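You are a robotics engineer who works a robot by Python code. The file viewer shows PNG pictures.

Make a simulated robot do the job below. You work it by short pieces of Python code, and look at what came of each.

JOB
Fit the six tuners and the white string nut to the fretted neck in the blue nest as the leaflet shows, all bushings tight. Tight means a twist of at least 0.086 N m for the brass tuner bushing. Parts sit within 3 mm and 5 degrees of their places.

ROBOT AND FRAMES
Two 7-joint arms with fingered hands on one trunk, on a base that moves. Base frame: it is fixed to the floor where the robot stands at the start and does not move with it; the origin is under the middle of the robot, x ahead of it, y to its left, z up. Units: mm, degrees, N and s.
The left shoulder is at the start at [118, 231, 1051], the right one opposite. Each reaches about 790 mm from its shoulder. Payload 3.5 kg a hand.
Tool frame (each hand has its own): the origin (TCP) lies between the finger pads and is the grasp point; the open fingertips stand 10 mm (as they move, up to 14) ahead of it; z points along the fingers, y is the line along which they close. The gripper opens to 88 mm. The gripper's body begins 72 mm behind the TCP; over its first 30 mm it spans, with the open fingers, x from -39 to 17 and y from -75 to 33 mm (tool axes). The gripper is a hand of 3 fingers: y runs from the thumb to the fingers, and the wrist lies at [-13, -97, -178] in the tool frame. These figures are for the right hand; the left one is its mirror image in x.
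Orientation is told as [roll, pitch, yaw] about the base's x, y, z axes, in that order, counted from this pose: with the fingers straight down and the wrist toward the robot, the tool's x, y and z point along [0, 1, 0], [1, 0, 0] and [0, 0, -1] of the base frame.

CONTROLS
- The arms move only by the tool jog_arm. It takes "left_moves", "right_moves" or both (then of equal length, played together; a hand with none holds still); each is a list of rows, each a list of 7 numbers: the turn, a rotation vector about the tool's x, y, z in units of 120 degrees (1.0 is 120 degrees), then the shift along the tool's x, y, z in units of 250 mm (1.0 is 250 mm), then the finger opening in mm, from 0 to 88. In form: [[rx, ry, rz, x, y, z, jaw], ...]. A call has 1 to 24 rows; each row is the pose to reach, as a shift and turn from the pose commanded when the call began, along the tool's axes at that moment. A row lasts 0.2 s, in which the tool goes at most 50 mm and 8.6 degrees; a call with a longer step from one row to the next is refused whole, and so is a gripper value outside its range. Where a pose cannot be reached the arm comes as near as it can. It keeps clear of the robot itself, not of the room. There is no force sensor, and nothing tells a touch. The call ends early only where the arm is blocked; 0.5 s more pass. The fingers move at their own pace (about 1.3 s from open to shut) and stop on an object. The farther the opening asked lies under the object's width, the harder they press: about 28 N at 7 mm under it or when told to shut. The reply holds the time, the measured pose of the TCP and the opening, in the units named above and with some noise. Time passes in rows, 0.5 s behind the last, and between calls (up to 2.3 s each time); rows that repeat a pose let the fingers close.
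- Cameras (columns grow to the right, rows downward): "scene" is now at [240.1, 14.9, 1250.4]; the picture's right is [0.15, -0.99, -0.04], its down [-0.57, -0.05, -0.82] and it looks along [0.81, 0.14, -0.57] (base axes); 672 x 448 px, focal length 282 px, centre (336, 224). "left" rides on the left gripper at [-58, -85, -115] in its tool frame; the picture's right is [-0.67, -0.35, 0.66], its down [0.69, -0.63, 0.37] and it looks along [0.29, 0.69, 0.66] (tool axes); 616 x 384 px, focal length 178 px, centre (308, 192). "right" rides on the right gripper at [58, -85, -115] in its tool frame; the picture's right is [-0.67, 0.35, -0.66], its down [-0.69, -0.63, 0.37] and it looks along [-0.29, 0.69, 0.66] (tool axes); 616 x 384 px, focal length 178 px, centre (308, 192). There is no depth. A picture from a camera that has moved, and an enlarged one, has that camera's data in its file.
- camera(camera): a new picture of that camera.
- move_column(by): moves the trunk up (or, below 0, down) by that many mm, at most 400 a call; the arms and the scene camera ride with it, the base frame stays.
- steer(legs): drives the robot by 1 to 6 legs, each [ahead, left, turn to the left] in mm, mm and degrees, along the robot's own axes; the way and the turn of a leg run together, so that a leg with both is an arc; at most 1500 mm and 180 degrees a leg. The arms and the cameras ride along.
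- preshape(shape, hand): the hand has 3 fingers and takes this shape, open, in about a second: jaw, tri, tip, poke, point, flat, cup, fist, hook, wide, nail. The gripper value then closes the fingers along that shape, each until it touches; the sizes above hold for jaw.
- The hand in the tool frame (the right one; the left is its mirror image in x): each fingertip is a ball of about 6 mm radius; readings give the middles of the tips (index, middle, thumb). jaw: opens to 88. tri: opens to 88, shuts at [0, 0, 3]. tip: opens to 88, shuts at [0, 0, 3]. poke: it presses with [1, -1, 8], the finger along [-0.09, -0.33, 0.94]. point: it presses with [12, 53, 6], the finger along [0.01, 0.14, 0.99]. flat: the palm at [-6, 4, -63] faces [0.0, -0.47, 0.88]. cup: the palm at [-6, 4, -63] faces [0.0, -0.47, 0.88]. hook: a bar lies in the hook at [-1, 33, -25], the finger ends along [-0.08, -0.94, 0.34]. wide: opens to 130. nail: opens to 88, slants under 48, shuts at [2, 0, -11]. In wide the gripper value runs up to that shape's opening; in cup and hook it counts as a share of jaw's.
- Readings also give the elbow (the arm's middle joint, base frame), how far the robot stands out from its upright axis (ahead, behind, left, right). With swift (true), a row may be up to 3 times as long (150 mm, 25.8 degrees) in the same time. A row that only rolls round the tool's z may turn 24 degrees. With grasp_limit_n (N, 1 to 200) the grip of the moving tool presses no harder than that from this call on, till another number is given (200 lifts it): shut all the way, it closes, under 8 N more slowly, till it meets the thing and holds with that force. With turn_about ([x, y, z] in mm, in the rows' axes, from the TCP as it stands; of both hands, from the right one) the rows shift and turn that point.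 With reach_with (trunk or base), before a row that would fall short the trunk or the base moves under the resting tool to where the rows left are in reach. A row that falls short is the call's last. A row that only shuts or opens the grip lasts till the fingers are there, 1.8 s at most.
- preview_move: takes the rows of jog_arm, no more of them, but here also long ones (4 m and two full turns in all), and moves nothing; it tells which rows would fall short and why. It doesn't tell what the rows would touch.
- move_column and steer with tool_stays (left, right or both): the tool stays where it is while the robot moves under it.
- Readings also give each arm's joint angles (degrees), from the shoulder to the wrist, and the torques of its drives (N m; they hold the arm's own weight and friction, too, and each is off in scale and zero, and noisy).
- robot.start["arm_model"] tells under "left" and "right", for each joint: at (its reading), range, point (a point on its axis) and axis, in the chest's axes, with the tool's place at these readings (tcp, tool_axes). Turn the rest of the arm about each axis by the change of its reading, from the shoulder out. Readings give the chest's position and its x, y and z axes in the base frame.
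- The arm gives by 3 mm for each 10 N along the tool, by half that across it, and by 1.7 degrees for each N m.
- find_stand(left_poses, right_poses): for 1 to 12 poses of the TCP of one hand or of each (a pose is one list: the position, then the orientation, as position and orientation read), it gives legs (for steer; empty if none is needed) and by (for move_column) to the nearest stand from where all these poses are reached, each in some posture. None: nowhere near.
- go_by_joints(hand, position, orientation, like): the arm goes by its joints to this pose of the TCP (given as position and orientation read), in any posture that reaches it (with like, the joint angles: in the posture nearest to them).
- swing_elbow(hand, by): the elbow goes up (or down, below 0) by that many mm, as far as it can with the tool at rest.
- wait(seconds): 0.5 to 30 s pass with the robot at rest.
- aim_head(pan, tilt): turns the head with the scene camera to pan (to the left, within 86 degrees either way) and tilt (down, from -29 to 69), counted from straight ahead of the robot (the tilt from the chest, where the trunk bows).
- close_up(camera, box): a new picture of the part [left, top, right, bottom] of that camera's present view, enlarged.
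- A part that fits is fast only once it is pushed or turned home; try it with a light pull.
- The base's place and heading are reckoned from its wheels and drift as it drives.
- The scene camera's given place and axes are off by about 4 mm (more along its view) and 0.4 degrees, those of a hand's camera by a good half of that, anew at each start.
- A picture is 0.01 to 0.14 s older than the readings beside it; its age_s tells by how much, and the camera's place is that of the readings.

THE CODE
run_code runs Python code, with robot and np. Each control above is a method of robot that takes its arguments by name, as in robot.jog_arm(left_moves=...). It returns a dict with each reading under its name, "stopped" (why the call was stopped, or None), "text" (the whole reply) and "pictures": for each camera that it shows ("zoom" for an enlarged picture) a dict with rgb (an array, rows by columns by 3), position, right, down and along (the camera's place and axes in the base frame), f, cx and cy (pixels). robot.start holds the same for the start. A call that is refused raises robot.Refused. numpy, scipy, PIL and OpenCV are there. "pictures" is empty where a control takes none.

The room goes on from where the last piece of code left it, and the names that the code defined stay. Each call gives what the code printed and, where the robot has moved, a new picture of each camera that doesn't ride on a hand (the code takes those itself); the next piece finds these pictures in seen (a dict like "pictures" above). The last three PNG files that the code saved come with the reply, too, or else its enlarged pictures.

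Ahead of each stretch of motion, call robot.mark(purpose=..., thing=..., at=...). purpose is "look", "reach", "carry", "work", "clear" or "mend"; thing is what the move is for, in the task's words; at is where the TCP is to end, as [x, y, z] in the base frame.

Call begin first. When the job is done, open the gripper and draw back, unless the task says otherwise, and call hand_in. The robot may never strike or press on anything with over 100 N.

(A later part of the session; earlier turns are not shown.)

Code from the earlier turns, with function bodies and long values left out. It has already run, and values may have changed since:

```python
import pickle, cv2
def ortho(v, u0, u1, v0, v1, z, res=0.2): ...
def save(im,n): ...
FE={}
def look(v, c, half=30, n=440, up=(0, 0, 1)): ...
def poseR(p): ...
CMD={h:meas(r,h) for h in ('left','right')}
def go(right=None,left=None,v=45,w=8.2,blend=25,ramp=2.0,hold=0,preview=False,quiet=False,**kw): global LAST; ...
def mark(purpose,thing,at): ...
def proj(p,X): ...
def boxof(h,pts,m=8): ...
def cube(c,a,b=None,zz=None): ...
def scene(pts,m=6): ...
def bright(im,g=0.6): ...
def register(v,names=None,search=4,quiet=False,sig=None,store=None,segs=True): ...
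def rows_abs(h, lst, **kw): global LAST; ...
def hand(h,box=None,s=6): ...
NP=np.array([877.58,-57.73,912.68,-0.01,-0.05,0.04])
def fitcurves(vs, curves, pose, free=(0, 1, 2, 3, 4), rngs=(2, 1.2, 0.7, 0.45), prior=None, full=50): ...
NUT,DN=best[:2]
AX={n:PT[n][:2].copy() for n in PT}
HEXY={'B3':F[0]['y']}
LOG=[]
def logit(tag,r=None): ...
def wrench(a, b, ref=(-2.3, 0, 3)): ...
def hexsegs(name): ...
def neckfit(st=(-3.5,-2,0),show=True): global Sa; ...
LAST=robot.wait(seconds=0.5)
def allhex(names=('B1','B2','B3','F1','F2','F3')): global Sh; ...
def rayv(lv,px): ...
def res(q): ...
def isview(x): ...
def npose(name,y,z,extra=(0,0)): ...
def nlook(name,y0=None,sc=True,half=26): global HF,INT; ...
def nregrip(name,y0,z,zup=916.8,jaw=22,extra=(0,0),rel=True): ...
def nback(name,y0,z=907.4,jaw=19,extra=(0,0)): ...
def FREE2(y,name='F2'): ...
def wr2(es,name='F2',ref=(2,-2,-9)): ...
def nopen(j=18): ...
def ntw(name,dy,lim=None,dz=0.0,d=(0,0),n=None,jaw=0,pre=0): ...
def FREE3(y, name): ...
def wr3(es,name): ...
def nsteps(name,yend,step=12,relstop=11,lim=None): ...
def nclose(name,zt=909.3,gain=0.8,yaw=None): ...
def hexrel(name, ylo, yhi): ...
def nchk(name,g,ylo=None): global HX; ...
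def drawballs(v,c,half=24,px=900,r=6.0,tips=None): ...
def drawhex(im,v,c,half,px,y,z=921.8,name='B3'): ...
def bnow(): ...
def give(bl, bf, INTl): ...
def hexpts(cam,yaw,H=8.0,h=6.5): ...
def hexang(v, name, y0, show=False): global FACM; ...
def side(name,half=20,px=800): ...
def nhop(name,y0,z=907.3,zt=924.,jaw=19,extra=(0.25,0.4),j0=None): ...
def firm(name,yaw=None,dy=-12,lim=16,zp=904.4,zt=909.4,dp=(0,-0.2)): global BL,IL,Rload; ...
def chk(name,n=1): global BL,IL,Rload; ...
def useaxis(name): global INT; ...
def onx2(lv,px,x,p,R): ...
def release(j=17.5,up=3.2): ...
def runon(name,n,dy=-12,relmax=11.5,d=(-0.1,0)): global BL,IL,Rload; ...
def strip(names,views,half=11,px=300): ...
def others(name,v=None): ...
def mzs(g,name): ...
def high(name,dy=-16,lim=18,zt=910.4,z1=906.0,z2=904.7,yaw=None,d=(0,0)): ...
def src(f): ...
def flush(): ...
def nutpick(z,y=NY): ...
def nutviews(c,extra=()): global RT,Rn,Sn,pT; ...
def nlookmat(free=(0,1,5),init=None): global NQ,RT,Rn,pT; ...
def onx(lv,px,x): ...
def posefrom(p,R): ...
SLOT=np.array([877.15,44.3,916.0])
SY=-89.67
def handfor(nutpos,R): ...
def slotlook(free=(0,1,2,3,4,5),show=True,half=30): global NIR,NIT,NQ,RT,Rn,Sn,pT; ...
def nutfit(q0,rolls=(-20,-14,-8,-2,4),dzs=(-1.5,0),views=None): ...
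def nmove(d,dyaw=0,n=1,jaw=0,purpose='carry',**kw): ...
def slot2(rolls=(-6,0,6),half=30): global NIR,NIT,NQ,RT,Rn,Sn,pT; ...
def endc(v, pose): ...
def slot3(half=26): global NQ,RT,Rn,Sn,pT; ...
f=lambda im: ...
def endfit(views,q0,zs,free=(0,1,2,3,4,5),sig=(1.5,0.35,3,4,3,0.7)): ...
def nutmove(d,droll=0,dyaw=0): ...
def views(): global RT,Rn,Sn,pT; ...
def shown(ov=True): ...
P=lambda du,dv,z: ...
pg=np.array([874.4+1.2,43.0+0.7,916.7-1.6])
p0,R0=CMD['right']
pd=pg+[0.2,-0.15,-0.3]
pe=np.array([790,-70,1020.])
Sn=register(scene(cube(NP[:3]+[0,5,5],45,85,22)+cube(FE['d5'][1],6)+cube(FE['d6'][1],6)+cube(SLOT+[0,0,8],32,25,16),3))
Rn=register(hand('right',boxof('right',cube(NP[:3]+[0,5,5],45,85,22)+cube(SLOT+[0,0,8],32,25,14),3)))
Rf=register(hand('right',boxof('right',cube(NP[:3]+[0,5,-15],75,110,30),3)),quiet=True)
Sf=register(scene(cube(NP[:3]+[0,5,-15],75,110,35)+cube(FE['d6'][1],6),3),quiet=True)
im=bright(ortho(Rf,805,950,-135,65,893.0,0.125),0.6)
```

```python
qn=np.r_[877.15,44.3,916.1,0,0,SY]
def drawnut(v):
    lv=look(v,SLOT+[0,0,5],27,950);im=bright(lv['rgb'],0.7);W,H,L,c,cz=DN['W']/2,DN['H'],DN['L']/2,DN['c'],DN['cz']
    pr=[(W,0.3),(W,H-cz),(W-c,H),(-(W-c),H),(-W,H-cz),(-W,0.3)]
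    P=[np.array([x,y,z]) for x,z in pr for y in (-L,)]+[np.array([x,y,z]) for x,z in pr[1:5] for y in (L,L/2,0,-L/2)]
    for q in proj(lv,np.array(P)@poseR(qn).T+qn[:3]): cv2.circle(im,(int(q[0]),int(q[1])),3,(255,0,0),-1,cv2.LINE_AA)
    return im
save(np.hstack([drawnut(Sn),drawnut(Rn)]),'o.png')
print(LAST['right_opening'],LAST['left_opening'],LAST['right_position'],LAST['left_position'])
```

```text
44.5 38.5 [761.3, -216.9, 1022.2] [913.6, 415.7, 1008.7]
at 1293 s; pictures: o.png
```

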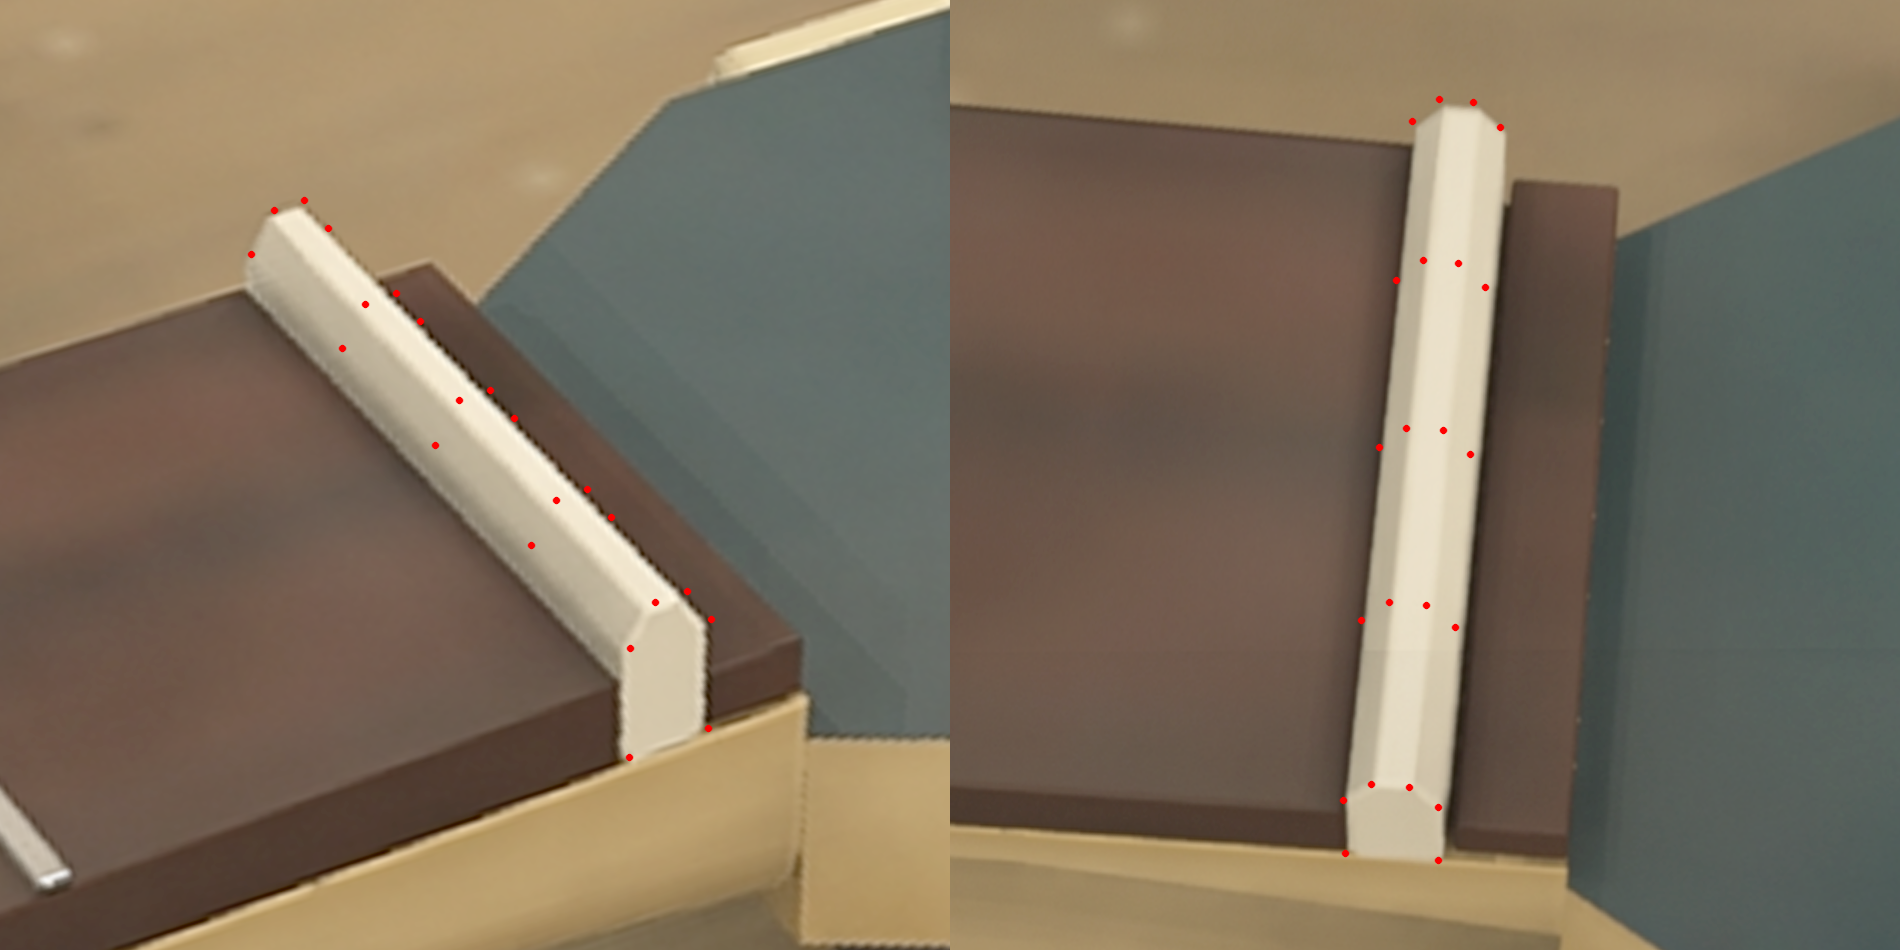

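Request:
hand_in()

```text
Handed in.
```

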